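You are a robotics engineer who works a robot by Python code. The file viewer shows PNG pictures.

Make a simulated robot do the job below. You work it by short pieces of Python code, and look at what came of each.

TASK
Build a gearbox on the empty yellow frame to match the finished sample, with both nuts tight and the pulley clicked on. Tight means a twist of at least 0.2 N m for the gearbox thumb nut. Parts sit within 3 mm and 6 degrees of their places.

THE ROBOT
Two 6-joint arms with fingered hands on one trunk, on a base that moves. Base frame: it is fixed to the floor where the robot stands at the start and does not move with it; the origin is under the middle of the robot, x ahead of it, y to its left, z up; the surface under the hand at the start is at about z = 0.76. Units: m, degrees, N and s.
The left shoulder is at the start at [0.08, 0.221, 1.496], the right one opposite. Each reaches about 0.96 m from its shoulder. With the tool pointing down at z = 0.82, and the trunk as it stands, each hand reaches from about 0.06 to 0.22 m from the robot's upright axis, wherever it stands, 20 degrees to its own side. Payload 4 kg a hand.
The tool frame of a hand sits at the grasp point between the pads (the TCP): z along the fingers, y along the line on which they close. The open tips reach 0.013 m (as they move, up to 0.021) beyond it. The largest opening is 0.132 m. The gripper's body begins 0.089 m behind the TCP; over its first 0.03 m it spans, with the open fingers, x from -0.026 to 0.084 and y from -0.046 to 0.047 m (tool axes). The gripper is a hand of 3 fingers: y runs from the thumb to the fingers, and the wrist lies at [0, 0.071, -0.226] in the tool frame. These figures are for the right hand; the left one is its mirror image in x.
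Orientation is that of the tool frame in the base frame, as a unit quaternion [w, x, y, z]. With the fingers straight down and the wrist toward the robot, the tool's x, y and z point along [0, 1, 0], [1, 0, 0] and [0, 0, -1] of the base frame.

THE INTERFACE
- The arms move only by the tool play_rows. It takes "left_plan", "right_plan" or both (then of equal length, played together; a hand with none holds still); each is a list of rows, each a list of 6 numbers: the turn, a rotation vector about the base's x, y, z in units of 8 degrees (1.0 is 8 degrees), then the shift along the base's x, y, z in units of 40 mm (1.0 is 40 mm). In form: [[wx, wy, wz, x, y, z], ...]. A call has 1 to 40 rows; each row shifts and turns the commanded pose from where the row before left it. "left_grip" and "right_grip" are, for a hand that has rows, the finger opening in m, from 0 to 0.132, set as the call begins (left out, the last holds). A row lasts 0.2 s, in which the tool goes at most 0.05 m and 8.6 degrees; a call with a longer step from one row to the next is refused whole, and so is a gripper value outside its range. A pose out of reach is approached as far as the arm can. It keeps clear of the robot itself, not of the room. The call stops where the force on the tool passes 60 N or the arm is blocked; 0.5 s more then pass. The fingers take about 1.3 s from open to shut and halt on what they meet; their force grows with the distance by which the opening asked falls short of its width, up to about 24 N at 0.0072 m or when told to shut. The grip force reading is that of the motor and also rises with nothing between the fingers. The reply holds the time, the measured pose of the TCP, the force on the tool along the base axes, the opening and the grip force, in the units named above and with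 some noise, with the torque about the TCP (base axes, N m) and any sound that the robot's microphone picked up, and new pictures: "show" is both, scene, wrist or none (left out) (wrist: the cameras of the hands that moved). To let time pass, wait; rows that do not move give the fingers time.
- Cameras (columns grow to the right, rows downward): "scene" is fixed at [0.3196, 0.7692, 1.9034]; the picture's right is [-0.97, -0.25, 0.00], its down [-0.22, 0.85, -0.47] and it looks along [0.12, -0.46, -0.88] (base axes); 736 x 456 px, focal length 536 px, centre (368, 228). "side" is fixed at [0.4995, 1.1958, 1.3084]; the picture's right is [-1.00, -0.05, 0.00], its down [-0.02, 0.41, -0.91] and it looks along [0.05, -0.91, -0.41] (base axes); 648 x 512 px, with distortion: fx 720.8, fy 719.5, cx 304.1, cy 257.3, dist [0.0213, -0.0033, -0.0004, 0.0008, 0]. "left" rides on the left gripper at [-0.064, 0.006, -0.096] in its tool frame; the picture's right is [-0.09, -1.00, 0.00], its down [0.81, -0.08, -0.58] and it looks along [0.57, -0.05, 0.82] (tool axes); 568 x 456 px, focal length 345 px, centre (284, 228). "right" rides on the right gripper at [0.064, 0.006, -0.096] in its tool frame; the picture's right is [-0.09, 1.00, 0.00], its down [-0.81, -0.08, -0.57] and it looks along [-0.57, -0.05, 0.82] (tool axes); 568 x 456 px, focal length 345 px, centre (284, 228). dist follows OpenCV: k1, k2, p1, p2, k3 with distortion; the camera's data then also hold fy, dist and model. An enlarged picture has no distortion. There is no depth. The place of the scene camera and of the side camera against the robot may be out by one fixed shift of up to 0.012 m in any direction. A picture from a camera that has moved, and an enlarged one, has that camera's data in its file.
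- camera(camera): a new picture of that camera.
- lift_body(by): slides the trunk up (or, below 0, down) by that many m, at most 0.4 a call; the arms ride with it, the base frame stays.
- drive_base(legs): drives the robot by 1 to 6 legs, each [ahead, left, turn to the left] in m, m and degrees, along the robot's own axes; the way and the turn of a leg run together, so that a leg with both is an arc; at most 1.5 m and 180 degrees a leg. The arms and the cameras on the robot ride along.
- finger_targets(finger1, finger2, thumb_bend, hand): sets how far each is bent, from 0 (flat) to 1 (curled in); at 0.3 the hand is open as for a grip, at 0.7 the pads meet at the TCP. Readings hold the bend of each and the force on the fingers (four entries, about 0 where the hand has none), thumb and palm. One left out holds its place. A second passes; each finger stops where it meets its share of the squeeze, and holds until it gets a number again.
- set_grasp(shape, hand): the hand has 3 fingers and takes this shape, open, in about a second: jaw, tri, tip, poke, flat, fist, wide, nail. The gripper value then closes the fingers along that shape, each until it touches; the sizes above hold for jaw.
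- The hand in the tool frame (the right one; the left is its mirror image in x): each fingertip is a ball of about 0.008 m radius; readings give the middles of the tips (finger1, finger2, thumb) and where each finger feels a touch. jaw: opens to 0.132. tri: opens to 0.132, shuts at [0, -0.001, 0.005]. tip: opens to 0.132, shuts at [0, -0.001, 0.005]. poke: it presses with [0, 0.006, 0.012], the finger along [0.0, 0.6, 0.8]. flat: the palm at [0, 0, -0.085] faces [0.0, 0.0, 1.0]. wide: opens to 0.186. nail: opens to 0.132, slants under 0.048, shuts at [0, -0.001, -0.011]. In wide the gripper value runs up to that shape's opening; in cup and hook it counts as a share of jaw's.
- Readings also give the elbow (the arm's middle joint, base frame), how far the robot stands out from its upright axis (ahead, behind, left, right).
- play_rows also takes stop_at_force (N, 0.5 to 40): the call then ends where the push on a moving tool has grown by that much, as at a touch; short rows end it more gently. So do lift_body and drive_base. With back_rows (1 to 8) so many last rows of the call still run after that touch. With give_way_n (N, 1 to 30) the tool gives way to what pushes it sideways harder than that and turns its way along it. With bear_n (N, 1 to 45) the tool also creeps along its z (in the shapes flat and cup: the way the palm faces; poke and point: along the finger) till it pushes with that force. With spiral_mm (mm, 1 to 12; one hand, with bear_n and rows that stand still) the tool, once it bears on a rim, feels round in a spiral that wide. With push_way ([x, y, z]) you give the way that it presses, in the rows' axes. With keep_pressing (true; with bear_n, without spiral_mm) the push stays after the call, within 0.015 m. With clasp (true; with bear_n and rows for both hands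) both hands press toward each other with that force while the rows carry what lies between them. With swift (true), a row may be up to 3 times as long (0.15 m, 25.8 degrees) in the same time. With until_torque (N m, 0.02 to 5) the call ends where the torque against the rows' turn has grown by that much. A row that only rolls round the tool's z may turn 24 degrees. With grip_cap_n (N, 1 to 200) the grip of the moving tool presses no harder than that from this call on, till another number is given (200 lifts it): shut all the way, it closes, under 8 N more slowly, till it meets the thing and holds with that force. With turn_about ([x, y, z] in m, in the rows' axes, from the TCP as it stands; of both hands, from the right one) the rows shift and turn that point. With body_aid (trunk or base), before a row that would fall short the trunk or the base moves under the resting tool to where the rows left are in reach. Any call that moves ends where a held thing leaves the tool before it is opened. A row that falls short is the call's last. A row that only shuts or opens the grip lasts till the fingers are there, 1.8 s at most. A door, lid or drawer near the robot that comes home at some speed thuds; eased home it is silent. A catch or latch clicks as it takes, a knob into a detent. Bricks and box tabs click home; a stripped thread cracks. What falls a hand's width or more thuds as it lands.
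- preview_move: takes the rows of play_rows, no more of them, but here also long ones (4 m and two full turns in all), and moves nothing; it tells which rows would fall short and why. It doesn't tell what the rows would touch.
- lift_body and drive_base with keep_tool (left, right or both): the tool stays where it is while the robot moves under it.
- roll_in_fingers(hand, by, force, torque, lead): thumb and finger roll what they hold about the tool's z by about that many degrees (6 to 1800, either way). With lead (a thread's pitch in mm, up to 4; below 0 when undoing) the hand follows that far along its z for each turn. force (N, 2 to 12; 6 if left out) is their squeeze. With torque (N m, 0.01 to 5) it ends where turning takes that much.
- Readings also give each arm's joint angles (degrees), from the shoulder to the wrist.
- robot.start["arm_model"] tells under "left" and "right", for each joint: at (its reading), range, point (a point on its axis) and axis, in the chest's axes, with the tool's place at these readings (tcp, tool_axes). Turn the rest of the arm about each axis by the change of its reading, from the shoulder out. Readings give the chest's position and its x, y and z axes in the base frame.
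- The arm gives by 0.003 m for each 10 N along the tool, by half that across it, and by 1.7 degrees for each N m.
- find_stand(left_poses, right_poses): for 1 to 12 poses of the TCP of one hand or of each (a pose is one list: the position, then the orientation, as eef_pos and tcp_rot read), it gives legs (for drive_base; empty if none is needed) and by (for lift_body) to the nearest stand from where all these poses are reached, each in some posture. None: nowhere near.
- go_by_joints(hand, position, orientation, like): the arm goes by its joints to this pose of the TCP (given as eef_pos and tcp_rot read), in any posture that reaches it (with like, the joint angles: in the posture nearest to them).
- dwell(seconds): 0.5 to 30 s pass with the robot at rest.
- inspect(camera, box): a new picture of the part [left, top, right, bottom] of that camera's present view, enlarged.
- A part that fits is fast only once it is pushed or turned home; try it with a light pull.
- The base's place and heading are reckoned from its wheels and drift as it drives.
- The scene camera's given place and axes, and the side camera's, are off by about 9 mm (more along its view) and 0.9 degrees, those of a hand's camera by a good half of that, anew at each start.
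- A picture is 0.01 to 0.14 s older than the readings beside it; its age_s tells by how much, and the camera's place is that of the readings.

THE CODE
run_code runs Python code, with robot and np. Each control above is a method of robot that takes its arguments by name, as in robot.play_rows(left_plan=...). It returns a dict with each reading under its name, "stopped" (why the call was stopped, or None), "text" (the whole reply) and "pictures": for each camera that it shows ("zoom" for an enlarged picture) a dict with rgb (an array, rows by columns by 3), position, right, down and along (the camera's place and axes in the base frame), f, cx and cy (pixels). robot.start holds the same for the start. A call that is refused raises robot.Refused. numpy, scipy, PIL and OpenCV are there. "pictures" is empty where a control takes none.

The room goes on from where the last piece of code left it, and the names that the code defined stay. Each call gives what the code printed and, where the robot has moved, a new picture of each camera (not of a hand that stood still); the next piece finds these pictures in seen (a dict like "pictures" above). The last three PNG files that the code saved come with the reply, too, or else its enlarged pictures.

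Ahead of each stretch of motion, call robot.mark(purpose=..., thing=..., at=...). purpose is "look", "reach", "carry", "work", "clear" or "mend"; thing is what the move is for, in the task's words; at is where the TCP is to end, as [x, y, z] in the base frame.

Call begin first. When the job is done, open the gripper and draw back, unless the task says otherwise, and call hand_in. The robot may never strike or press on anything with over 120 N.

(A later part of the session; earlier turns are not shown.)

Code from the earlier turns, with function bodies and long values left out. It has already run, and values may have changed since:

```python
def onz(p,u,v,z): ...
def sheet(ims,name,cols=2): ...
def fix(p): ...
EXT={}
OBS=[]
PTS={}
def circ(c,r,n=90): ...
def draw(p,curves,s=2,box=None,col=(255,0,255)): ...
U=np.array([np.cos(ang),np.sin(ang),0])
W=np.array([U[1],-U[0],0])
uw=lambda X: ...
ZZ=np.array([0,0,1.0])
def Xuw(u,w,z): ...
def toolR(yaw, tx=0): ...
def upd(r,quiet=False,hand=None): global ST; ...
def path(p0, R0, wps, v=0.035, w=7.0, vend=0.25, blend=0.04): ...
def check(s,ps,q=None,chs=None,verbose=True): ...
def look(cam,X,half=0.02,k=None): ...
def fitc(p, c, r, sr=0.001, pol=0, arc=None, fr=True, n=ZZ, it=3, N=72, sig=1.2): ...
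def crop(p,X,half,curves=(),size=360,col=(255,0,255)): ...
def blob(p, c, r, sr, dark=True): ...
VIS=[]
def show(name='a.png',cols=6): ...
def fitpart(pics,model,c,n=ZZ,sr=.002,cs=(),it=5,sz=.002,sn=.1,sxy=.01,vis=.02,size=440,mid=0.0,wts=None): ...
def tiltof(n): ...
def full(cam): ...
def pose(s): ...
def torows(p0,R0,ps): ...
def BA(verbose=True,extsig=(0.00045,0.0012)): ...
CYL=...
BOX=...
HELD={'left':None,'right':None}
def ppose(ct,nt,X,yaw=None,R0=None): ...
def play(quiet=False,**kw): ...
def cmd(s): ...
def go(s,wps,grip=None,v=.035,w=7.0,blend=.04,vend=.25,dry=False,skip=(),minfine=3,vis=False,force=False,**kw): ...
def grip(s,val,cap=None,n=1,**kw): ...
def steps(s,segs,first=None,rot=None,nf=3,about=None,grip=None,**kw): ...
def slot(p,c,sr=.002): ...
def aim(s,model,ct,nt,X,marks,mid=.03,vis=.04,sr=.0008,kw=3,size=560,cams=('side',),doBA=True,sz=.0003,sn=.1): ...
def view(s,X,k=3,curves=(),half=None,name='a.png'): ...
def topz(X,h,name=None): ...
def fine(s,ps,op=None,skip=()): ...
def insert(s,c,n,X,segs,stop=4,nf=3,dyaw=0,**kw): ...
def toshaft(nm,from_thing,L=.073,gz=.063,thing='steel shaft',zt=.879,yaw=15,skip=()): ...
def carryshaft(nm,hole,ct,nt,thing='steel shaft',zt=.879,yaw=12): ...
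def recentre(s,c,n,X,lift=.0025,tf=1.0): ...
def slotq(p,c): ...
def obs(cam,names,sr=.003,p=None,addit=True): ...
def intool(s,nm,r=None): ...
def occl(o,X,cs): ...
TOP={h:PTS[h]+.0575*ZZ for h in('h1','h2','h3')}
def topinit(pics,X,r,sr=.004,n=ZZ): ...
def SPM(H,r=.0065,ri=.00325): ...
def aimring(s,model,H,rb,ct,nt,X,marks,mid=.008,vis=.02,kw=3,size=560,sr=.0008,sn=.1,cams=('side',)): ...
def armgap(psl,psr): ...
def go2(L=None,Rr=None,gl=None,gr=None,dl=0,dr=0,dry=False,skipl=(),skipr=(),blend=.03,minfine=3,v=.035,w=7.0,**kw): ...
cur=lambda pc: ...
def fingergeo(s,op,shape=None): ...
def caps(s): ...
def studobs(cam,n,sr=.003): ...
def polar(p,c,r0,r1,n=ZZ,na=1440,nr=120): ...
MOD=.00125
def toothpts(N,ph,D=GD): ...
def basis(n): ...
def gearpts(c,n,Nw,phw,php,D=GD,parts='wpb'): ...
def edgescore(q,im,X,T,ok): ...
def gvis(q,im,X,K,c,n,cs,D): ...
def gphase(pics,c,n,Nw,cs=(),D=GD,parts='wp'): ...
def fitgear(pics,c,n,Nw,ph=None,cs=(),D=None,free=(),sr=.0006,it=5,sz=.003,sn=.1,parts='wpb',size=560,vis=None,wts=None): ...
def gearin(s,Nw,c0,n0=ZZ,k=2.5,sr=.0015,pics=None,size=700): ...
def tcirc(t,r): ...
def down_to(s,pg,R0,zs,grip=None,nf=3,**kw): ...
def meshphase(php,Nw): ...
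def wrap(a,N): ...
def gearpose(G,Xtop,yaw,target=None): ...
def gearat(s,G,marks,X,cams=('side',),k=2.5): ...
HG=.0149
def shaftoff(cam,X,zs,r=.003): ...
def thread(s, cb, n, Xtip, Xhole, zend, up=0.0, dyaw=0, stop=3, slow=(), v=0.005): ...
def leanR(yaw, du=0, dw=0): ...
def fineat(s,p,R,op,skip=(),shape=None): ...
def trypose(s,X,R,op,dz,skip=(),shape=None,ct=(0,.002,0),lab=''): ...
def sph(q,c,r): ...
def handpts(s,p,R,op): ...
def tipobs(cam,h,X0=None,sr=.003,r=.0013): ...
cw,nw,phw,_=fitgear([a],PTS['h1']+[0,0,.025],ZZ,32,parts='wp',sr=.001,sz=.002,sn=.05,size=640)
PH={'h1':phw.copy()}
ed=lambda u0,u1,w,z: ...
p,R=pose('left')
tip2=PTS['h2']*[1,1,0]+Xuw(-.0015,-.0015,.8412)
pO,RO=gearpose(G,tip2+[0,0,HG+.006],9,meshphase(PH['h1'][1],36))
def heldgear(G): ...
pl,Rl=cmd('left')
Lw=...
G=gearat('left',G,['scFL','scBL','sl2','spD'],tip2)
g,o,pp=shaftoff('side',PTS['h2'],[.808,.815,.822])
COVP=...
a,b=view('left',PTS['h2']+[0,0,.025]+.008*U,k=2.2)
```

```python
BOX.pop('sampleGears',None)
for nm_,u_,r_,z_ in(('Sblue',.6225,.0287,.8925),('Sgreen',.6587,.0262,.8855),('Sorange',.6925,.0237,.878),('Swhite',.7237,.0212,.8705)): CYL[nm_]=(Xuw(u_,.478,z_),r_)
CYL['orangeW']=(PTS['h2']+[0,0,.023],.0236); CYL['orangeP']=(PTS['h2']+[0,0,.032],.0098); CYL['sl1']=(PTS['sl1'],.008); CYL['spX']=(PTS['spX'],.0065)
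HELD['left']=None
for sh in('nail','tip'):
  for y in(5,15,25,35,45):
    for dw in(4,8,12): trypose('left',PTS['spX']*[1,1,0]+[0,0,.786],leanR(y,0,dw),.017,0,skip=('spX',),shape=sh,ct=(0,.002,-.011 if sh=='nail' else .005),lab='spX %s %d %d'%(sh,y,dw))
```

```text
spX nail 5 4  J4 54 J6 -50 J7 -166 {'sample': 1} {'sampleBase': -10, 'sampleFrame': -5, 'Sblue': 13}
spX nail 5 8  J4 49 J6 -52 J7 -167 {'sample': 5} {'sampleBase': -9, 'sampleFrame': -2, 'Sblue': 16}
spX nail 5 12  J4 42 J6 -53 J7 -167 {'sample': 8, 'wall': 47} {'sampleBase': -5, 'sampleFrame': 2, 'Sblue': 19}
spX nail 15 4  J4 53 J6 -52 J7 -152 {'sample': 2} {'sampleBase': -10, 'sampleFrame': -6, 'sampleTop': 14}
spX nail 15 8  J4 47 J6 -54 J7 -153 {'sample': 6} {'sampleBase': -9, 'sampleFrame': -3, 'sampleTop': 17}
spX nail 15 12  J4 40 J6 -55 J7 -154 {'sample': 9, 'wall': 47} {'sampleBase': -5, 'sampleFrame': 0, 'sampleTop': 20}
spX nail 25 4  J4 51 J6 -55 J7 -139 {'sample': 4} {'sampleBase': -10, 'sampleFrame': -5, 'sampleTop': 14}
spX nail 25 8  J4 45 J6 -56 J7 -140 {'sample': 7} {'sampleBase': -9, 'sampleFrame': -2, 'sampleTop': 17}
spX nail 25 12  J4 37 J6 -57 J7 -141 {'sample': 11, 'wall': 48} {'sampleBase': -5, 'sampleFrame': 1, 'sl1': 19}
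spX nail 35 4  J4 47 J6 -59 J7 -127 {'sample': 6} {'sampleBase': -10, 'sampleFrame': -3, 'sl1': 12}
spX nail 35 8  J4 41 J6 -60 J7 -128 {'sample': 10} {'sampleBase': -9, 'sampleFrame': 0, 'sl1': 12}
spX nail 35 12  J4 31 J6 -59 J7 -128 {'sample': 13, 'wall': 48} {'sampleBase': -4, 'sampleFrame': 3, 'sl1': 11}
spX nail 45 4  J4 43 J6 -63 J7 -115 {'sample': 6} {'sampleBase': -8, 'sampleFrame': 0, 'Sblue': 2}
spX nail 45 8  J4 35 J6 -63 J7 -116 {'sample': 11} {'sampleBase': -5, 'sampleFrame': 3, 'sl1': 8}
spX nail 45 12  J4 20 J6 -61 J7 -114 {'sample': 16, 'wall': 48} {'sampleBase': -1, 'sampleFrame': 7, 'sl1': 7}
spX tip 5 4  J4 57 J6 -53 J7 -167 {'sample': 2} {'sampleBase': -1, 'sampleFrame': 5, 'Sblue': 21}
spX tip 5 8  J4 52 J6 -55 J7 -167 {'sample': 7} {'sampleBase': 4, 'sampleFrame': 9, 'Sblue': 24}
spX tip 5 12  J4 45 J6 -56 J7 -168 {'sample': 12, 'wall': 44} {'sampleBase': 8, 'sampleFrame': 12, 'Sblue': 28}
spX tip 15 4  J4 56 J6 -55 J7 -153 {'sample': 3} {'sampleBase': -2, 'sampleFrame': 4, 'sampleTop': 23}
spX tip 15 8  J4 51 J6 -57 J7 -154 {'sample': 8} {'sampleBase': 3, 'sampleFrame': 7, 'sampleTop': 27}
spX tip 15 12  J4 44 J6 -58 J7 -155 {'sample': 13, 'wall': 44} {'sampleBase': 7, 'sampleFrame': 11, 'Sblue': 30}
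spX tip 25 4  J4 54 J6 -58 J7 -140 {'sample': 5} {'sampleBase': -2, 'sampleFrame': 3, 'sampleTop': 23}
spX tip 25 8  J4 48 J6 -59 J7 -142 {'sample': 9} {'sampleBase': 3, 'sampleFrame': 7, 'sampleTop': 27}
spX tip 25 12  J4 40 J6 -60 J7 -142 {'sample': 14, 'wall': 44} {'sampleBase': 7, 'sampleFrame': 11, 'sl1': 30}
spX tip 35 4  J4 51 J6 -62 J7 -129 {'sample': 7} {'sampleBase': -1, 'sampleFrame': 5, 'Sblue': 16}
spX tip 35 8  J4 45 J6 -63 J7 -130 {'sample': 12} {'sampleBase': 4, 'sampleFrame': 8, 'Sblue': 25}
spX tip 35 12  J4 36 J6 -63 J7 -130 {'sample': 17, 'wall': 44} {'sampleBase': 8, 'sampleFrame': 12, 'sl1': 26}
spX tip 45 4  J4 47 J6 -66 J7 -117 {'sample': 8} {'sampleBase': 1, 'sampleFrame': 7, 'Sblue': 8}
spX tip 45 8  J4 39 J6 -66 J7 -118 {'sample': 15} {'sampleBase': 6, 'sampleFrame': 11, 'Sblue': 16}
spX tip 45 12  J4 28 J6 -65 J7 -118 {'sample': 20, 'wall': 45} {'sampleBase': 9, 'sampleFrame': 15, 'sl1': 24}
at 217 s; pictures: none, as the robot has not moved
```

```python
pl,Rl=cmd('left')
robot.mark(purpose='clear',thing='orange gear',at=[float(x) for x in pl+[0,0,.1]])
grip('left',.0205)
go('left',[(pl+[0,0,.055],Rl),(pl+[0,0,.11]+.015*W,toolR(10))],skip=('h2s','orangeP','orangeW','spMs','whiteP','whiteW'))
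robot.mark(purpose='reach',thing='tall spacer',at=[float(x) for x in PTS['spX']])
upd(robot.set_grasp(shape='tip',hand='left'),hand='left')
b=look('left',PTS['h2']+[0,0,.03],k=3); co2,no2,pho2,_=fitgear([b],PTS['h2']+[0,0,.032],ZZ,36,parts='wp',sr=.001,sz=.002,sn=.05,size=456,cs=caps('left'))
cw,nw,phw,_=fitgear([look('left',PTS['h1']+[0,0,.02],k=3)],PTS['h1']+[0,0,.0252],ZZ,32,parts='wp',sr=.001,sz=.002,sn=.05,size=456,cs=caps('left')); show('b.png')
print('mesh err',np.degrees(wrap(meshphase(phw[1],36)-pho2[0],36))); PH['h2']=pho2.copy()
RX=leanR(20,0,10); pX=PTS['spX']*[1,1,0]+[0,0,.786]-RX@np.array([0,.002,.005])
Lw=[(Xuw(.565,.40,.97),toolR(14)),(Xuw(.58,.56,.975),leanR(20,0,4)),(pX+[0,0,.12]+.012*W,RX),(pX+[0,0,.06]+.008*W,RX)]
ps=go('left',Lw,grip=.018,dry=True)
```

```text
t=218.6 l uwz [552.  277.2 805.8] yaw 5.0 tilt [ 1.79 -1.3 ] F [-0.2  1.4 -0.8] T [ 0.   -0.04 -0.05] op 0.022 g 5.4 ff [0.1, 0.2, 0.0, 0.0, 2.0, 0.0] stop: None
    left_mean force: [-0.07, 0.11, 1.22] | left_touch: [-, -, [-0.0022, -0.0179, -0.0034]] | right_mean force: [0.19, -0.18, -0.18] | left joints allow a turn about the tool's z of: [10.0, -80.0]
   meas-cmd [-0.8  1.1  0.1]
   tips [[-12.1, 17.6, -12.6], [12.5, 16.3, -12.4], [-0.4, -18.9, -12.8]]
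left 6 rows; unreachable [] clear {'sign': (0.121, 0), 'sample': (0.117, 0), 'wall': (0.351, 5), 'col': (0.026, 1)} 
   q end [ -28.  -11.    0.  132.  -17.  -85. -156.] J4min 122 J6 -85..-64 |J7|max 157
   near (mm,row): {'h1s': (14, 0), 'h3s': (14, 0), 'spTs': (14, 0), 'spSs': (23, 0), 'sl2': (25, 0)}
t=219.9 l uwz [552.  278.3 851.6] yaw 5.5 tilt [ 1.42 -0.85] F [ 0.8  1.3 -1. ] T [ 0.02  0.03 -0.03] op 0.0203 g 0.0 ff [0.1, 0.0, 0.0, 0.1, 0.0, 0.0] stop: stopped in row 5 (left hand): the held thing left the tool; the commanded pose is now the measured one
    left joints allow a turn about the tool's z of: [10.0, -70.0] | stopped in row 5 (left hand): the held thing left the tool; the commanded pose is now the measured one
Traceback (most recent call last):
  File "code137", line 4, in <module>
    go('left',[(pl+[0,0,.055],Rl),(pl+[0,0,.11]+.015*W,toolR(10))],skip=('h2s','orangeP','orangeW','spMs','whiteP','whiteW'))
    ~~^^^^^^^^^^^^^^^^^^^^^^^^^^^^^^^^^^^^^^^^^^^^^^^^^^^^^^^^^^^^^^^^^^^^^^^^^^^^^^^^^^^^^^^^^^^^^^^^^^^^^^^^^^^^^^^^^^^^^^^
  File "code46", line 28, in go
    if r['stopped'] or 'out of reach' in r['text']: raise RuntimeError('stopped')
                                                    ^^^^^^^^^^^^^^^^^^^^^^^^^^^^^
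RuntimeError: stopped
at 220 s; pictures: scene, left, side
```

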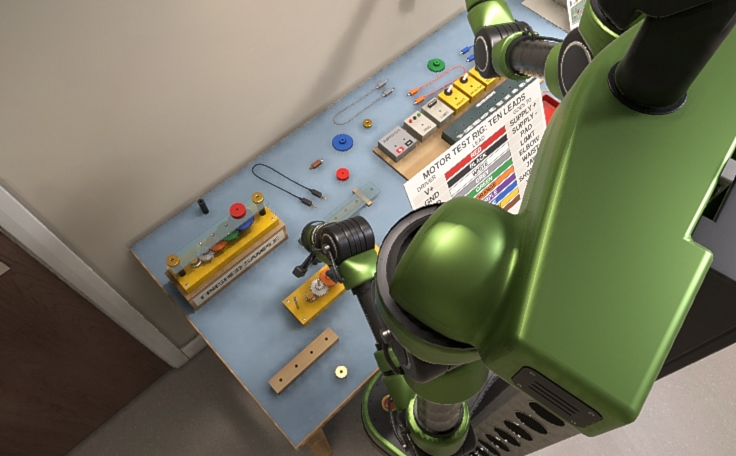

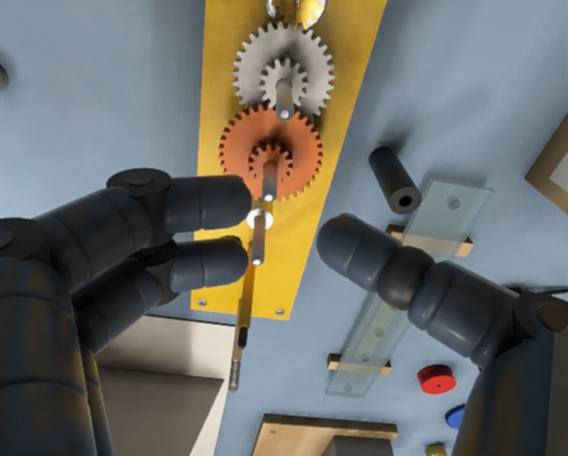

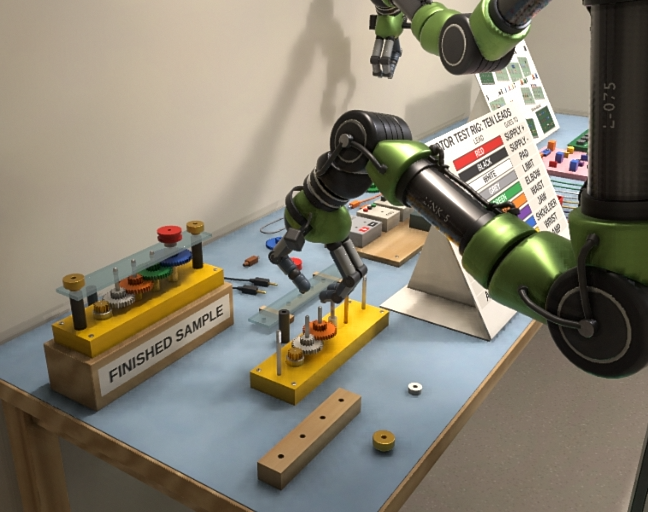

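```python
obs('left',['scFR','scBR','sl2'],.002); VIS.clear(); BA(verbose=False)
b=look('left',PTS['h2']+[0,0,.03],k=3); co2,no2,pho2,_=fitgear([b],PTS['h2']+[0,0,.032],ZZ,36,parts='wp',sr=.001,sz=.002,sn=.05,size=456,cs=caps('left'))
cw,nw,phw,_=fitgear([look('left',PTS['h1']+[0,0,.02],k=3)],PTS['h1']+[0,0,.0252],ZZ,32,parts='wp',sr=.001,sz=.002,sn=.05,size=456,cs=caps('left')); show('b.png')
print('mesh err',np.degrees(wrap(meshphase(phw[1],36)-pho2[0],36))); PH['h2']=pho2.copy()
for h in('h1','h2','h3'): tipobs('left',h,r=.0015)
tipobs('left','h4',r=.0012); show('a.png')
COVP+=[look('left',Xuw(.55,.38,.775),k=3),look('left',Xuw(.43,.38,.775),k=3),full('left')]
pl,Rl=cmd('left')
go('left',[(pl+[0,0,.025],Rl),(Xuw(.555,.30,.915),toolR(10))],skip=('h2s',))
robot.mark(purpose='reach',thing='tall spacer',at=[float(x) for x in PTS['spX']])
upd(robot.set_grasp(shape='tip',hand='left'),hand='left')
RX=leanR(20,0,10); pX=PTS['spX']*[1,1,0]+[0,0,.786]-RX@np.array([0,.002,.005])
Lw=[(Xuw(.565,.38,.975),toolR(14)),(Xuw(.58,.56,.98),leanR(20,0,4)),(pX+[0,0,.12]+.012*W,RX),(pX+[0,0,.06]+.008*W,RX)]
ps=go('left',Lw,grip=.018,dry=True)
```

```text
left scFR off [ 3.52 -0.83] r 2.60 0 1 
left scBR off [3.03 0.84] r 2.60 0 1 
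left sl2 off [ 1.13 -1.91] r 3.26 0.02 1.0 
scBR DROPPED
gear top [551.53 274.12 815.13] tilt [-0.19 -0.27] ph [10.67 14.97] med err [0.018] {}
gear top [582.94 273.97 807.8 ] tilt [-0.16 -0.24] ph [3.09 1.48] med err [0.014] {}
mesh err 3.7599462915885145
left h1 tip vs hole [0.3  3.05] r 1.68 0.152 0.97
left h2 tip vs hole [2.07 1.78] r 1.46 0.236 1.0
left h3 tip vs hole [1.89 0.28] r 1.40 0.078 0.94
left h4 tip vs hole [ 1.39 -0.34] r 1.19 0.053 0.74
left 4 rows; unreachable [] clear {'sign': (0.129, 0), 'sample': (0.123, 3), 'wall': (0.342, 3), 'col': (0.026, 0)} 
   q end [ -27.  -10.    0.  131.  -17.  -84. -157.] J4min 128 J6 -84..-73 |J7|max 157
   near (mm,row): {'h1s': (25, 0), 'h3s': (25, 0), 'orangeP': (43, 0), 'h4s': (47, 0), 'whiteP': (51, 0)}
t=221.5 l uwz [556.9 298.6 913.7] yaw 10.2 tilt [ 0.19 -0.19] F [0.9 0.1 0.5] T [0.01 0.02 0.  ] op 0.0203 g 0.0 ff [0.0, 0.1, 0.0, 0.0, 0.0, 0.0] stop: None
    left joints allow a turn about the tool's z of: [10.0, -60.0]
   meas-cmd [ 1.9 -1.4 -1.3]
   miss [ 1.8 -1.2 -1.3] q [-27.7, -10.4, 0.0, 131.1, -17.6, -84.1, -155.8]
t=222.4 l uwz [556.8 298.9 913.5] yaw 10.2 tilt [ 0.19 -0.19] F [-0.1 -0.1  0.4] T [ 0.02 -0.01 -0.03] op 0.1294 g 0.0 ff [0.1, 0.1, 0.1, 0.0, 0.1, 0.0] stop: None
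left 14 rows; unreachable [] clear {'sign': (0.136, 8), 'sample': (0.043, 13), 'wall': (0.038, 11), 'col': (0.046, 0)} 
   q end [ -16.   37.    0.   56.  -17.  -68. -152.] J4min 56 J6 -93..-68 |J7|max 160
   near (mm,row): {'sampleFrame': (25, 13), 'Sred': (32, 4), 'sampleBase': (32, 13), 'wall': (34, 11), 'SnutR': (34, 3)}
at 222 s; pictures: scene, left, side, b.png, a.png
```

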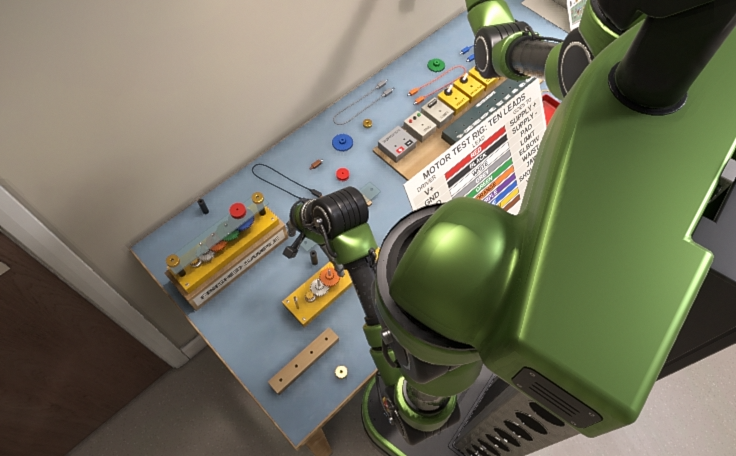

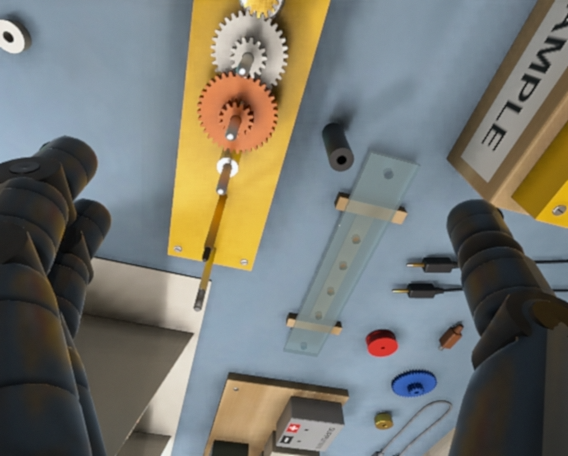

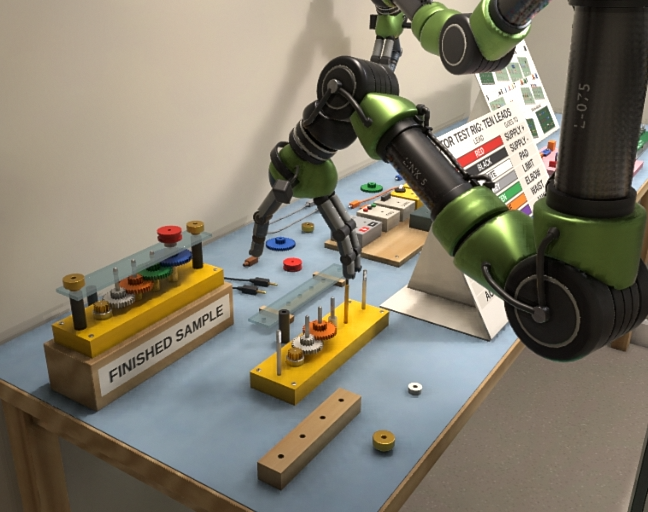

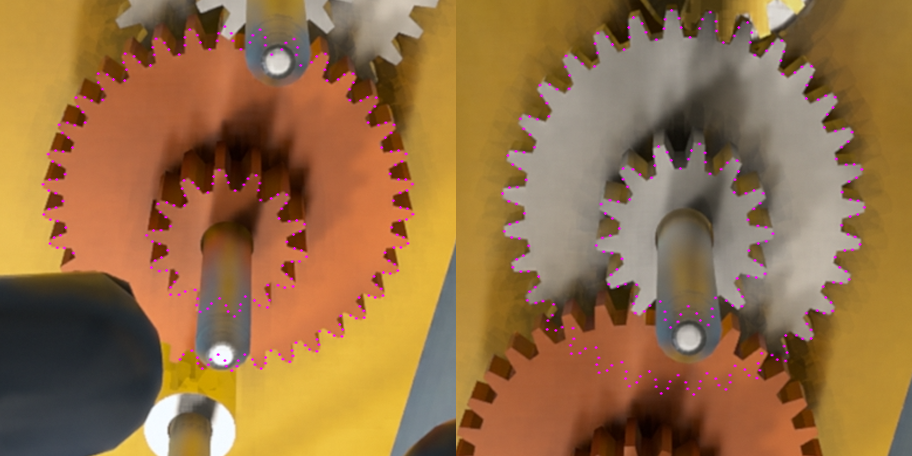

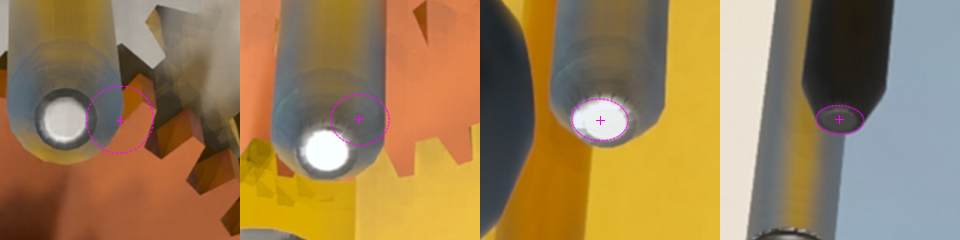

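```python
bad=COVP[-1]['shot']; print(bad); OBS[:]=[o for o in OBS if o[0]['shot']!=bad]; EXT.pop(bad,None); COVP=COVP[:4]
obs('left',['scFR','scBR','sl2','spD','red'],.002); VIS.clear(); BA(verbose=True)
b=look('left',PTS['h2']+[0,0,.03],k=5); co2,no2,pho2,_=fitgear([b],PTS['h2']+[0,0,.032],ZZ,36,parts='wp',sr=.001,sz=.002,sn=.05,size=456,cs=caps('left'))
cw,nw,phw,_=fitgear([look('left',PTS['h1']+[0,0,.02],k=5)],PTS['h1']+[0,0,.0252],ZZ,32,parts='wp',sr=.001,sz=.002,sn=.05,size=456,cs=caps('left')); VIS.clear()
print('mesh err',np.degrees(wrap(meshphase(phw[1],36)-pho2[0],36))); PH['h2']=pho2.copy()
a=look('side',PTS['h2']+[0,0,.025]+.015*U,k=6); b=look('left',PTS['h2']+[0,0,.023]+.022*U,k=6)
sheet([crop(a,PTS['h2']+[0,0,.022]+.015*U,.035,size=800),crop(b,PTS['h2']+[0,0,.023]+.022*U,.018,size=800)],'a.png')
for h in('h3',): tipobs('left',h,r=.0015); tipobs('side',h,r=.0015)
t4=tipobs('left','h4',r=.0012); t4s=tipobs('side','h4',r=.0012); show('b.png')
COVP+=[look('left',Xuw(.53,.385,.775),k=4),look('left',Xuw(.43,.385,.775),k=4),look('left',Xuw(.33,.385,.775),k=5),full('left')]
```

```text
left@219.9
left scFR off [-0.77 -1.12] r 2.60 0 1 
left scBR off [-0.07 -0.25] r 2.60 0 1 
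left sl2 off [ 0.19 -0.27] r 3.33 0.02 1.0 
left spD off [-0.02 -1.09] r 9.01 0.033 0.86 
left red off [0.79 0.1 ] r 2.28 0.02 1.0 
rms 0.33 big: [] ext rms 0.24 0.014
   left [-0.73  1.22 -0.52] [0.43 0.27 0.19] sd [0.58 0.94 1.2 ] [0.11 0.12 0.08]
   right [-0.98  1.61 -5.03] [-0.07  0.12 -0.43] sd [0.37 0.88 1.17] [0.08 0.08 0.07]
   stand1 [ 0.54 -7.51 -0.14] [-0.   -0.04 -0.7 ] sd [0.72 0.65 0.47] [0.06 0.06 0.1 ]
gear top [552.   273.2  817.28] tilt [-0.15 -0.21] ph [ 0.88 15.15] med err [0.016] {}
gear top [583.44 272.94 810.04] tilt [-0.26 -0.15] ph [3.29 1.7 ] med err [0.016] {}
mesh err 3.4625126500350945
left h3 tip vs hole [ 0.8  -0.29] r 1.37 0.076 1.0
side h3 tip vs hole [ 0.93 -0.04] r 1.34 0.093 1.0
left h4 tip vs hole [-0.7  -0.84] r 1.10 0.056 0.83
side h4 tip vs hole [4.35 1.13] r 1.60 0.142 0.94
at 222 s; pictures: a.png, b.png
```

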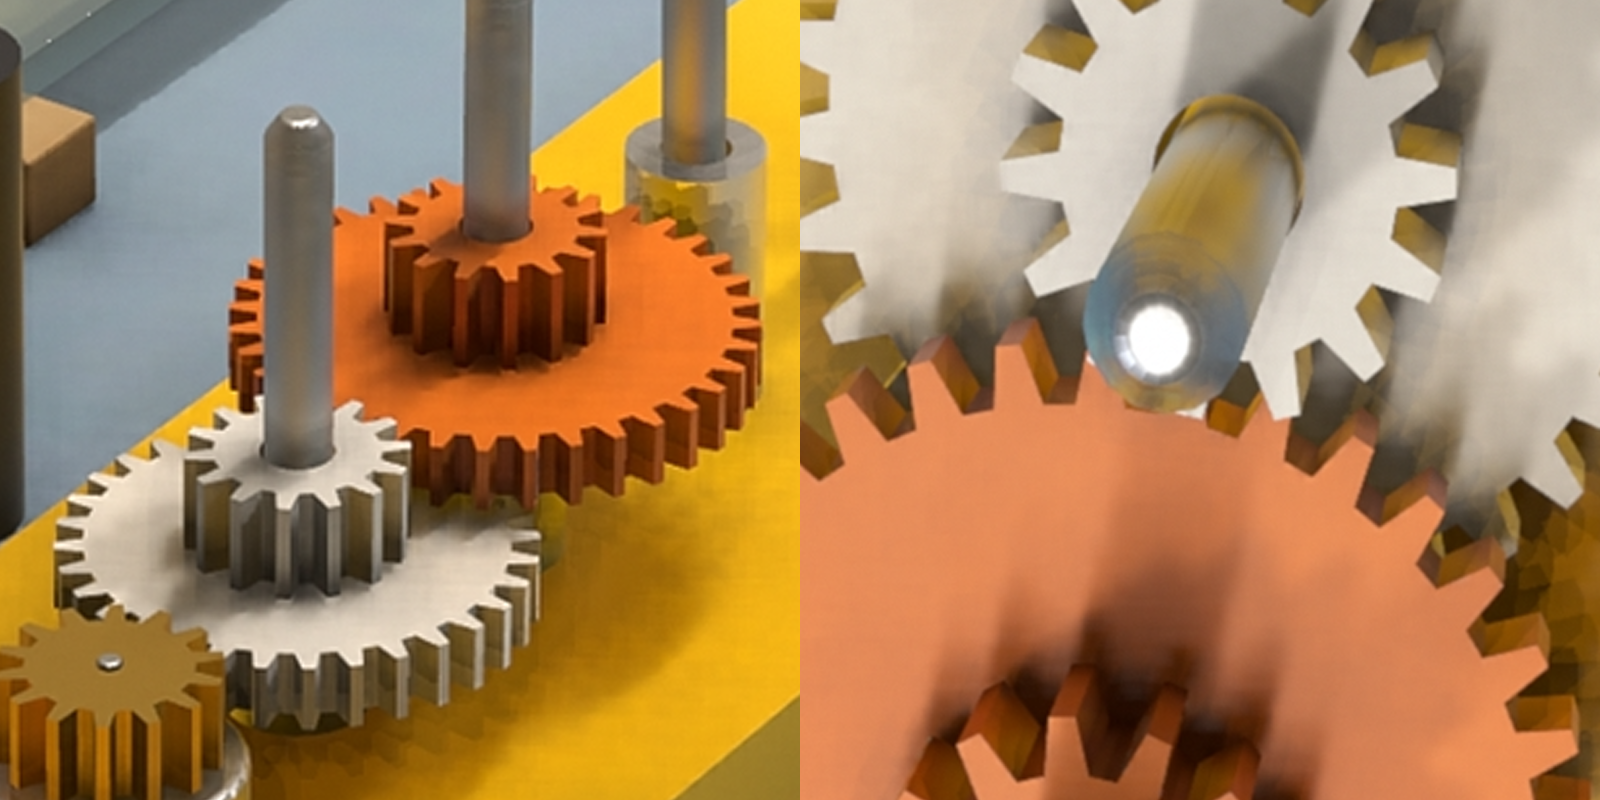

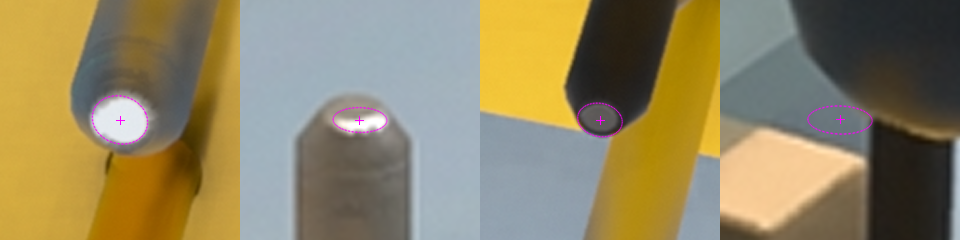

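```python
tip3=PTS['h3']*[1,1,0]+Xuw(.0009,-.0002,.8412); tip4=PTS['h4']*[1,1,0]+Xuw(-.0004,-.0006,.8573)
go('left',Lw,grip=.018)
b=look('left',PTS['spX']-[0,0,.012],k=3)
sheet([draw(b,[circ(PTS['spX'],.0065),circ(PTS['spX']*[1,1,0]+[0,0,.7594],.0065),ed(.543,.65,.523,.827),ed(.543,.65,.523,.7594)],s=2)],'a.png',1)
```

```text
left 14 rows; unreachable [] clear {'sign': (0.136, 8), 'sample': (0.043, 13), 'wall': (0.038, 11), 'col': (0.046, 0)} 
   q end [ -16.   37.    0.   56.  -17.  -68. -152.] J4min 56 J6 -93..-68 |J7|max 160
   near (mm,row): {'sampleFrame': (25, 13), 'Sred': (32, 4), 'sampleBase': (32, 13), 'wall': (34, 11), 'SnutR': (34, 3)}
t=225.8 l uwz [579.5 583.  849.7] yaw 20.2 tilt [-0.11 10.11] F [-0.7  0.6  0.5] T [-0.    0.01 -0.03] op 0.017 g 0.0 ff [0.0, 0.1, 0.0, 0.0, 0.1, 0.0] stop: None
    left joints allow a turn about the tool's z of: [10.0, -50.0]
   meas-cmd [-1.1  1.8 -0.9]
   miss [-0.9  1.8 -0.6] q [-17.1, 37.3, 0.0, 57.1, -17.3, -68.6, -151.2]
at 226 s; pictures: scene, left, side, a.png
```

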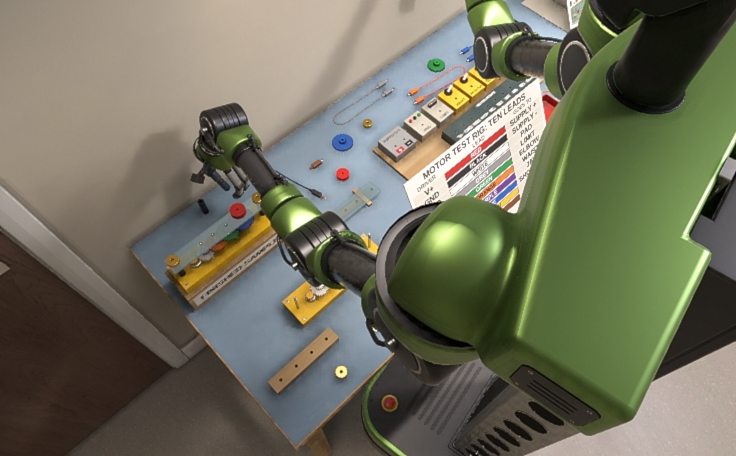

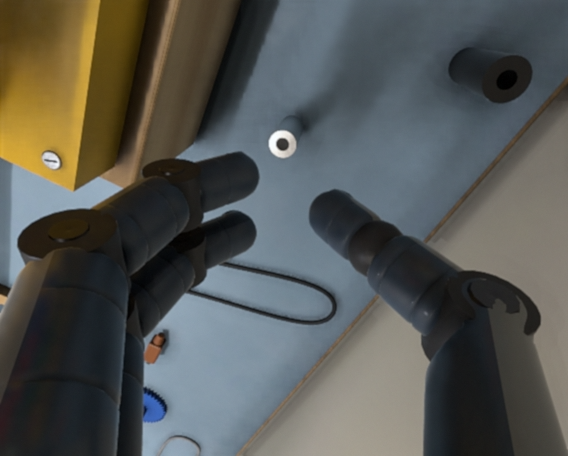

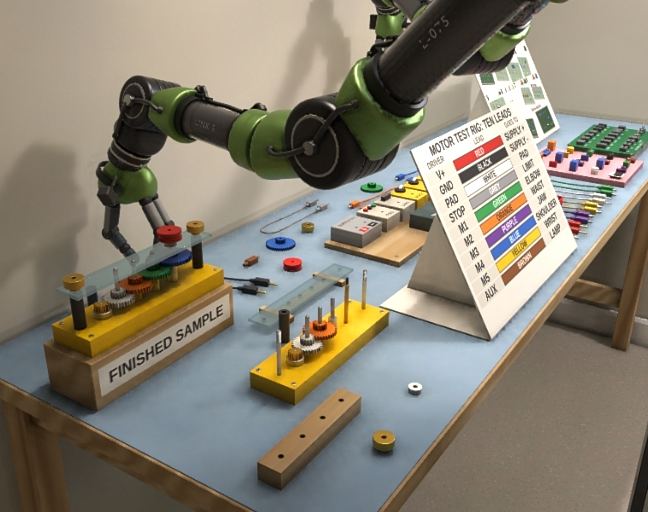

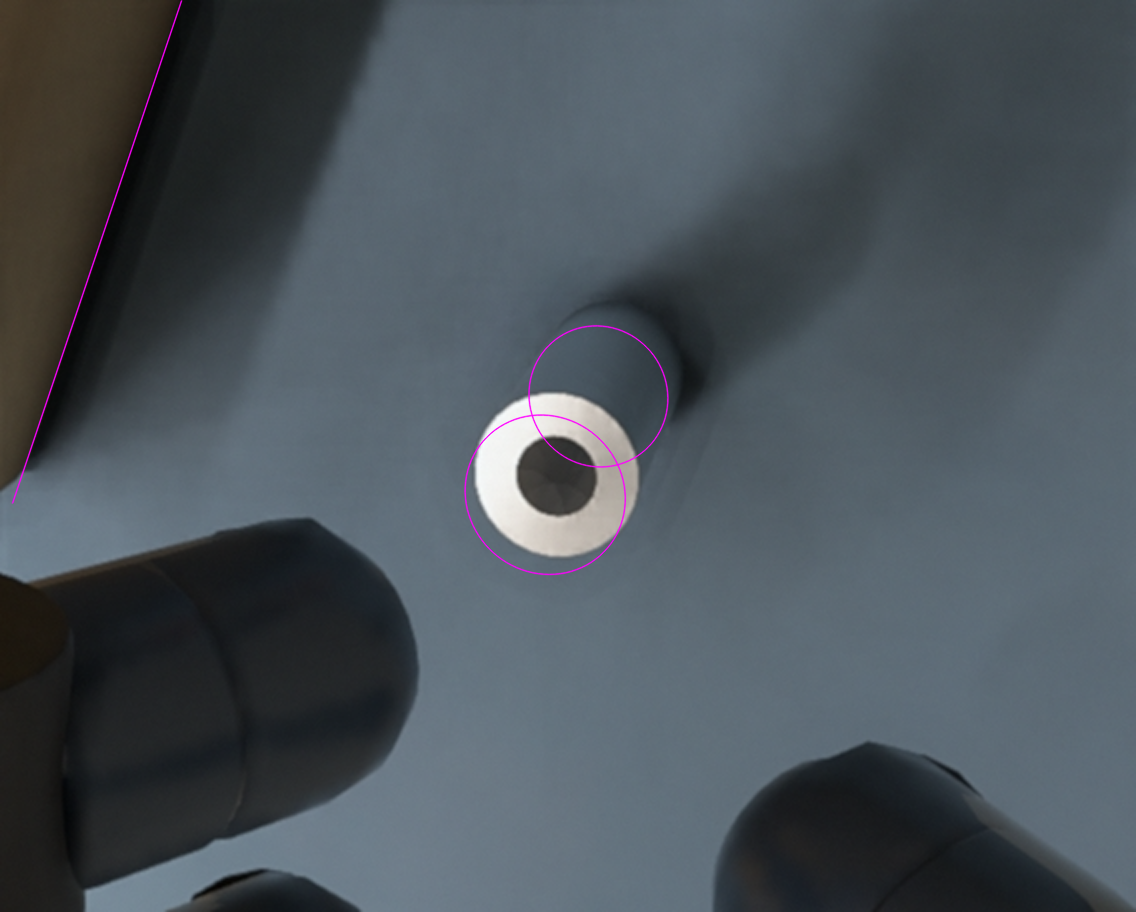

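```python
HX=.0317
b=look('left',PTS['spX']-[0,0,.008],k=6); top=blob(b,PTS['spX']*[1,1,0]+[0,0,.7912],.00325,.005)
cX,nX=fitpart([b],[('circ',.0065,HX,0,360),('circ',.00325,HX,0,360),('circ',.0065,0,-60,60)],top-HX*ZZ,ZZ,sr=.0008,sz=.001,sn=.003,mid=.024,vis=.018); print(uw(cX)*1e3,tiltof(nX))
b=look('left',PTS['sl1']-[0,0,.01],k=4); t=blob(b,PTS['sl1'],.0033,.005); t,r_,e,sh=fitc(b,t,.00335,.001,pol=1); t2,r2_,e2,sh2=fitc(b,t,.008,.0012); print('sl1',uw(t)*1e3,r_,uw(t2)*1e3,r2_); VIS.append(crop(b,t,.02,[circ(t,r_),circ(t2,r2_),circ(t2*[1,1,0]+[0,0,.7594],r2_)],440))
qf=fix(full('left')); print('edge',[(uw(onz(qf,u,v,.7594))*1e3).round(1) for u,v in((553,88),(300,376),(560,93),(305,380))]); show()
PTS['spX']=cX+HX*ZZ; CYL['spX']=(PTS['spX'],.0065)
pX=PTS['spX']*[1,1,0]+[0,0,.7855]-RX@np.array([0,.0033,.005])
p,R=pose('left'); ps=path(p,R,[(pX+[0,0,.03]+.004*W,RX),(pX+[0,0,.012]+.001*W,RX),(pX,RX)],v=.006,w=2,blend=.004,vend=.5); check('left',ps); mf=fine('left',ps,.017,skip=('spX',))
```

```text
[582.2963 570.6484 759.6565] [-0. -0.]
sl1 [646.9283 631.8491 808.1627] 0.0033557329039027163 [646.938  631.8459 808.1627] 0.007957287239491507
edge [array([656.8, 672.5, 759.4]), array([397.1, 669.9, 759.4]), array([656.5, 676.9, 759.4]), array([395. , 675.8, 759.4])]
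left 12 rows; unreachable [] clear {'sign': (0.138, 0), 'sample': (0.012, 10), 'wall': (0.039, 0), 'col': (0.157, 3)} 
   q end [ -16.   38.    0.   46.  -18.  -58. -148.] J4min 46 J6 -67..-58 |J7|max 151
   near (mm,row): {'sampleBase': (6, 11), 'sampleFrame': (10, 11), 'sl1': (30, 11), 'Sblue': (30, 10), 'sampleTop': (30, 11)}
at 226 s; pictures: a.png
```

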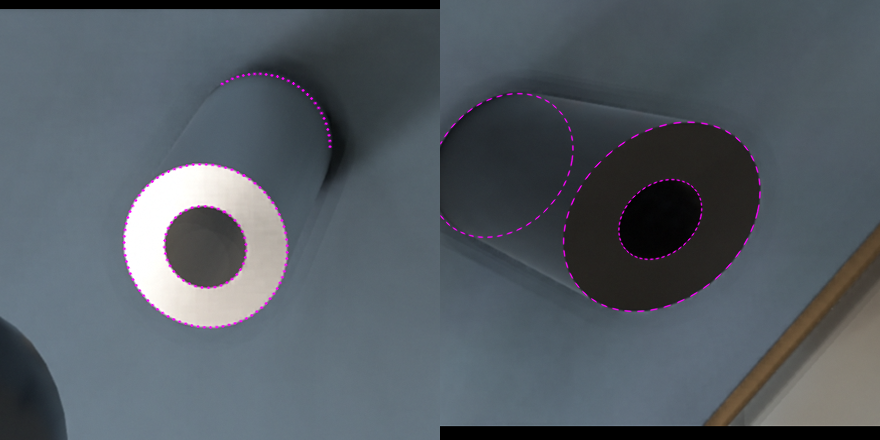

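```python
r=play(left_plan=torows(p,R,ps),stop_at_force=3); full('left')
def ringin(s,X,rb=.00325,ro=.0065,n=ZZ,sr=.003,k=4):
    p,R=pose(s); b=look(s,X,k=k); t=blob(b,X,rb,sr)
    c,nn=fitpart([b],[('circ',ro,0,0,360),('circ',rb,0,0,360)],t,n,sr=.0008,cs=[(a_,b_,r-.0004) for a_,b_,r in caps(s)],sz=.002,sn=.1,vis=.022,size=600); show(cols=1)
    print('top',(uw(c)*1e3).round(1),'tilt',tiltof(nn),'in tool',(R.T@(c-p)*1e3).round(2),(R.T@nn).round(3),'grip point',(R.T@(c-.0058*ZZ-p)*1e3).round(2)); return c,nn
c,n=ringin('left',PTS['spX'])
```

```text
t=228.9 l uwz [583.6 575.5 790.4] yaw 20.1 tilt [0.15 9.72] F [-0.4 -0.   0.3] T [-0.02  0.   -0.02] op 0.017 g 0.1 ff [0.0, 0.0, 0.0, 0.0, 0.1, 0.1] stop: None
    left joints allow a turn about the tool's z of: [10.0, -40.0]
   meas-cmd [-0.4  2.2  0.2]
top [582.7 571.  791.3] tilt [-0.24  0.1 ] in tool [-0.33  4.88 -0.85] [-0.05   0.16  -0.986] grip point [-0.01  3.95  4.86]
at 229 s; pictures: scene, left, side, a.png
```

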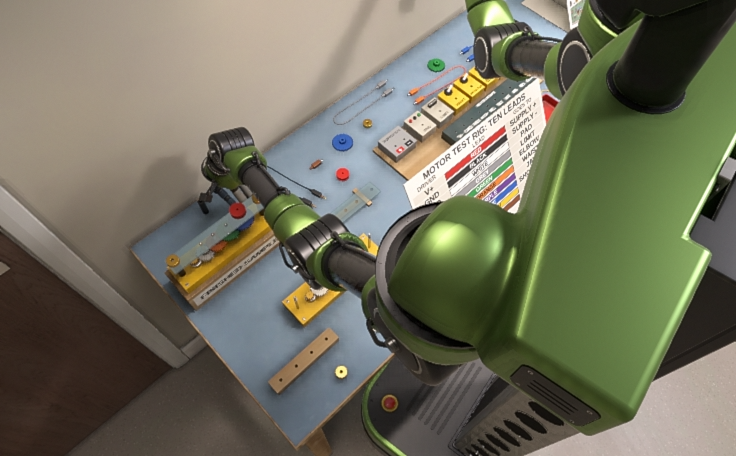

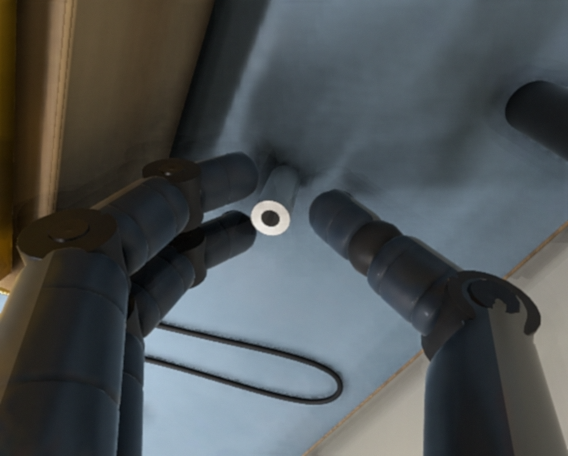

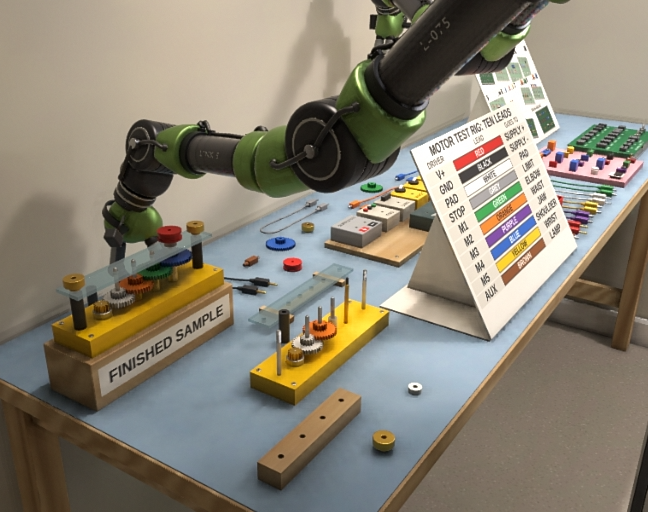

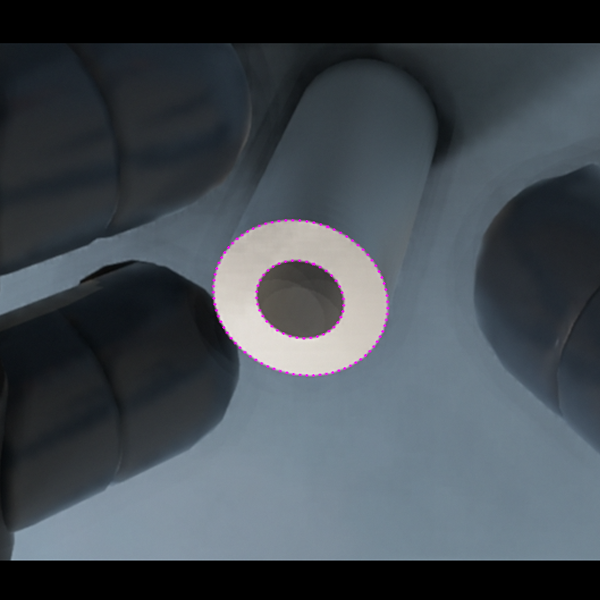

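```python
grip('left',0.0,cap=5.5)
robot.mark(purpose='carry',thing='tall spacer onto the brass shaft',at=[float(x) for x in PTS['h4']+[0,0,.031]])
p,R=pose('left'); ctop=R.T@(c-p)
r=steps('left',[(6,2),(34,3)],first=(0,6),nf=5)
p,R=pose('left'); c,n=ringin('left',p+R@ctop)
```

```text
t=230.2 l uwz [583.7 575.4 790.6] yaw 20.2 tilt [0.15 9.72] F [ 0.2  0.1 -0.5] T [-0.02 -0.01 -0.05] op 0.0019 g 5.5 ff [2.7, 3.7, 0.1, 0.0, 5.1, 0.1] stop: None
    left_mean force: [0.09, -0.1, 0.1] | left_touch: [[-0.0059, 0.0054, 0.0039], [0.0064, 0.005, 0.0051], [0.0011, -0.0025, 0.0049]] | right_mean force: [-0.13, 0.08, 0.11] | left joints allow a turn about the tool's z of: [10.0, -40.0]
   meas-cmd [-0.2  1.5  0.3]
   tips [[-11.9, 7.0, 5.0], [11.7, 8.2, 4.7], [1.4, -9.5, 4.5]]
t=231.8 l uwz [583.1 580.6 829.7] yaw 20.2 tilt [0.19 9.61] F [ 0.8  0.1 -0.8] T [-0.04 -0.    0.  ] op 0.0009 g 5.4 ff [2.9, 3.8, 0.0, 0.1, 5.0, 0.1] stop: None
    left_touch: [[-0.0058, 0.0051, 0.004], [0.0059, 0.0056, 0.0054], [0.0005, -0.0026, 0.0046]] | left joints allow a turn about the tool's z of: [10.0, -50.0]
   meas-cmd [-0.8  0.2 -0.7]
top [581.3 576.1 832.8] tilt [-2.43  2.97] in tool [ 0.42  5.24 -1.67] [ 0.003  0.124 -0.992] grip point [0.74 4.32 4.05]
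at 232 s; pictures: scene, left, side, a.png
```

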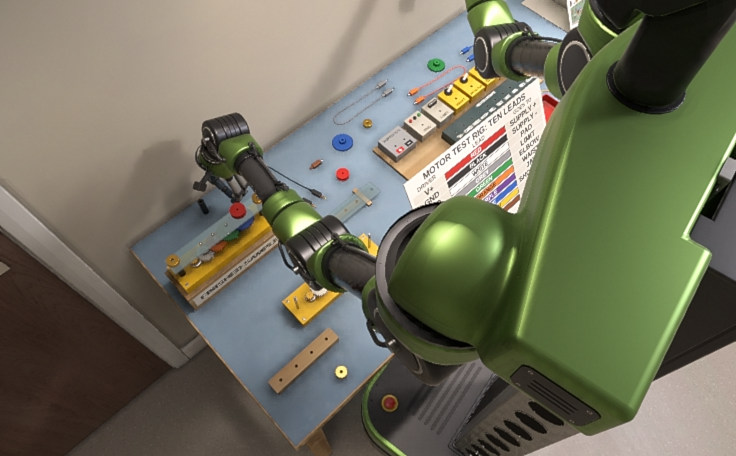

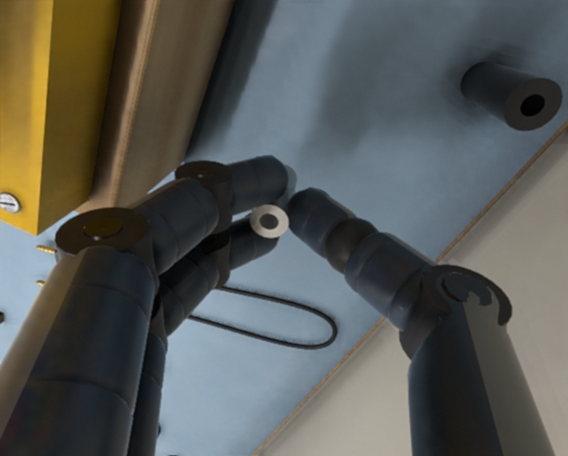

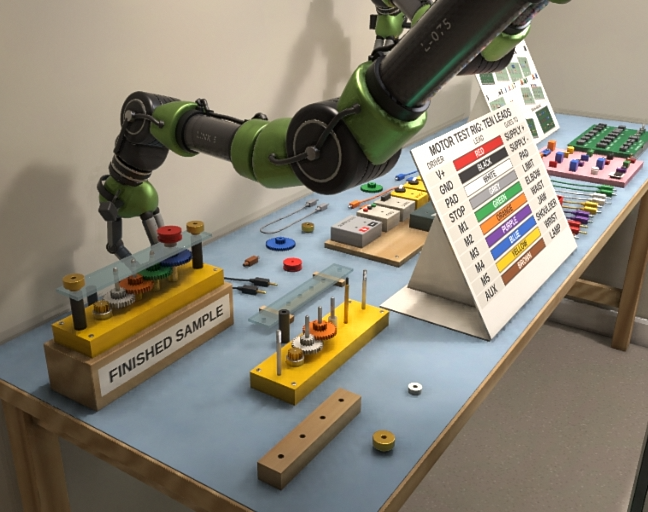

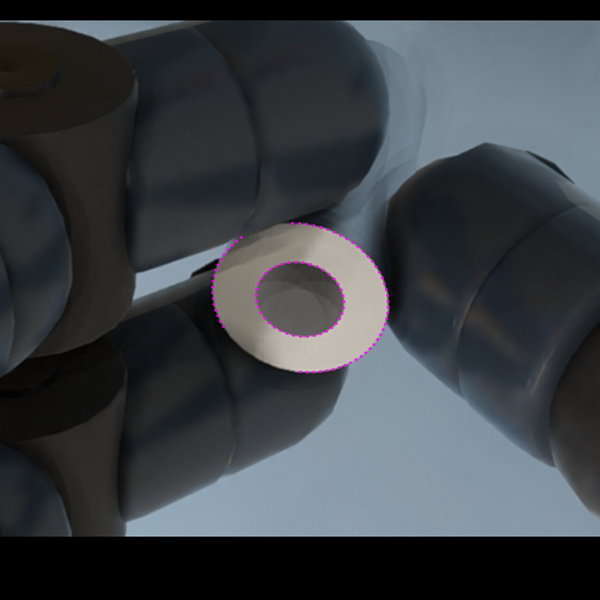

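```python
p,R=pose('left'); ntX=R.T@n; ntX=np.array([0,.115,-1.]); ntX/=np.linalg.norm(ntX); ctX=R.T@(c-p)-HX*ntX
HELD['left']=[(ctX+ntX*z,.007) for z in(.004,.016)]
pT,RT=ppose(ctX,ntX,tip4+[0,0,.006],yaw=0); pl,Rl=cmd('left')
Lw=[(pl+[0,0,.09]+.004*W,Rl),(Xuw(.575,.575,.995),leanR(17,0,8)),(Xuw(.53,.42,.995),leanR(8,0,7)),(pT+[0,0,.06]+.02*W,RT),(pT+[0,0,.03],RT),(pT,RT)]
go('left',Lw,skip=('spX','h4s'))
c,n,pics=aimring('left',SPM(HX),HX,.00325,ctX,ntX,tip4,['scFR','scBR','sl2','red'],mid=.014,vis=.03,size=640)
```

```text
left 17 rows; unreachable [] clear {'sign': (0.072, 15), 'sample': (0.042, 0), 'wall': (0.039, 2), 'col': (0.05, 16)} 
   q end [ -37.   -7.    0.  125.  -15.  -88. -156.] J4min 56 J6 -100..-67 |J7|max 164
   near (mm,row): {'sampleBase': (25, 0), 'sampleFrame': (29, 0), 'wall': (35, 2), 'h3s': (36, 16), 'Sblue': (38, 0)}
t=235.9 l uwz [481.7 277.6 894.5] yaw 0.0 tilt [-0.21  6.56] F [-0.5  0.9  0.5] T [ 0.01 -0.01  0.02] op 0.0009 g 5.6 ff [2.8, 3.9, 0.0, 0.0, 4.9, 0.0] stop: None
    left_touch: [[-0.0067, 0.0047, 0.0035], [0.0062, 0.0063, 0.0048], [0.002, -0.0027, 0.0051]] | left joints allow a turn about the tool's z of: [10.0, -50.0]
   meas-cmd [-0.1 -0.5  1.8]
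   miss [0.7 0.2 0.7] q [-38.5, -6.8, 0.0, 125.2, -15.5, -88.4, -155.0]
scFR not in view
scBR not in view
left sl2 off [0.37 0.77] r 3.36 0.02 1.0 
red not in view
   bore side r 3.48 0.233 1.0
   bore left r 3.18 0.02 1.0
   tri [0.0003, 0.0003]
in tool [-0.17  1.55 30.78] [ 0.035  0.119 -0.992] off [ 1.2  -0.25  5.64] tilt [-2.16 -0.24]
at 236 s; pictures: scene, left, side, b.png, a.png
```

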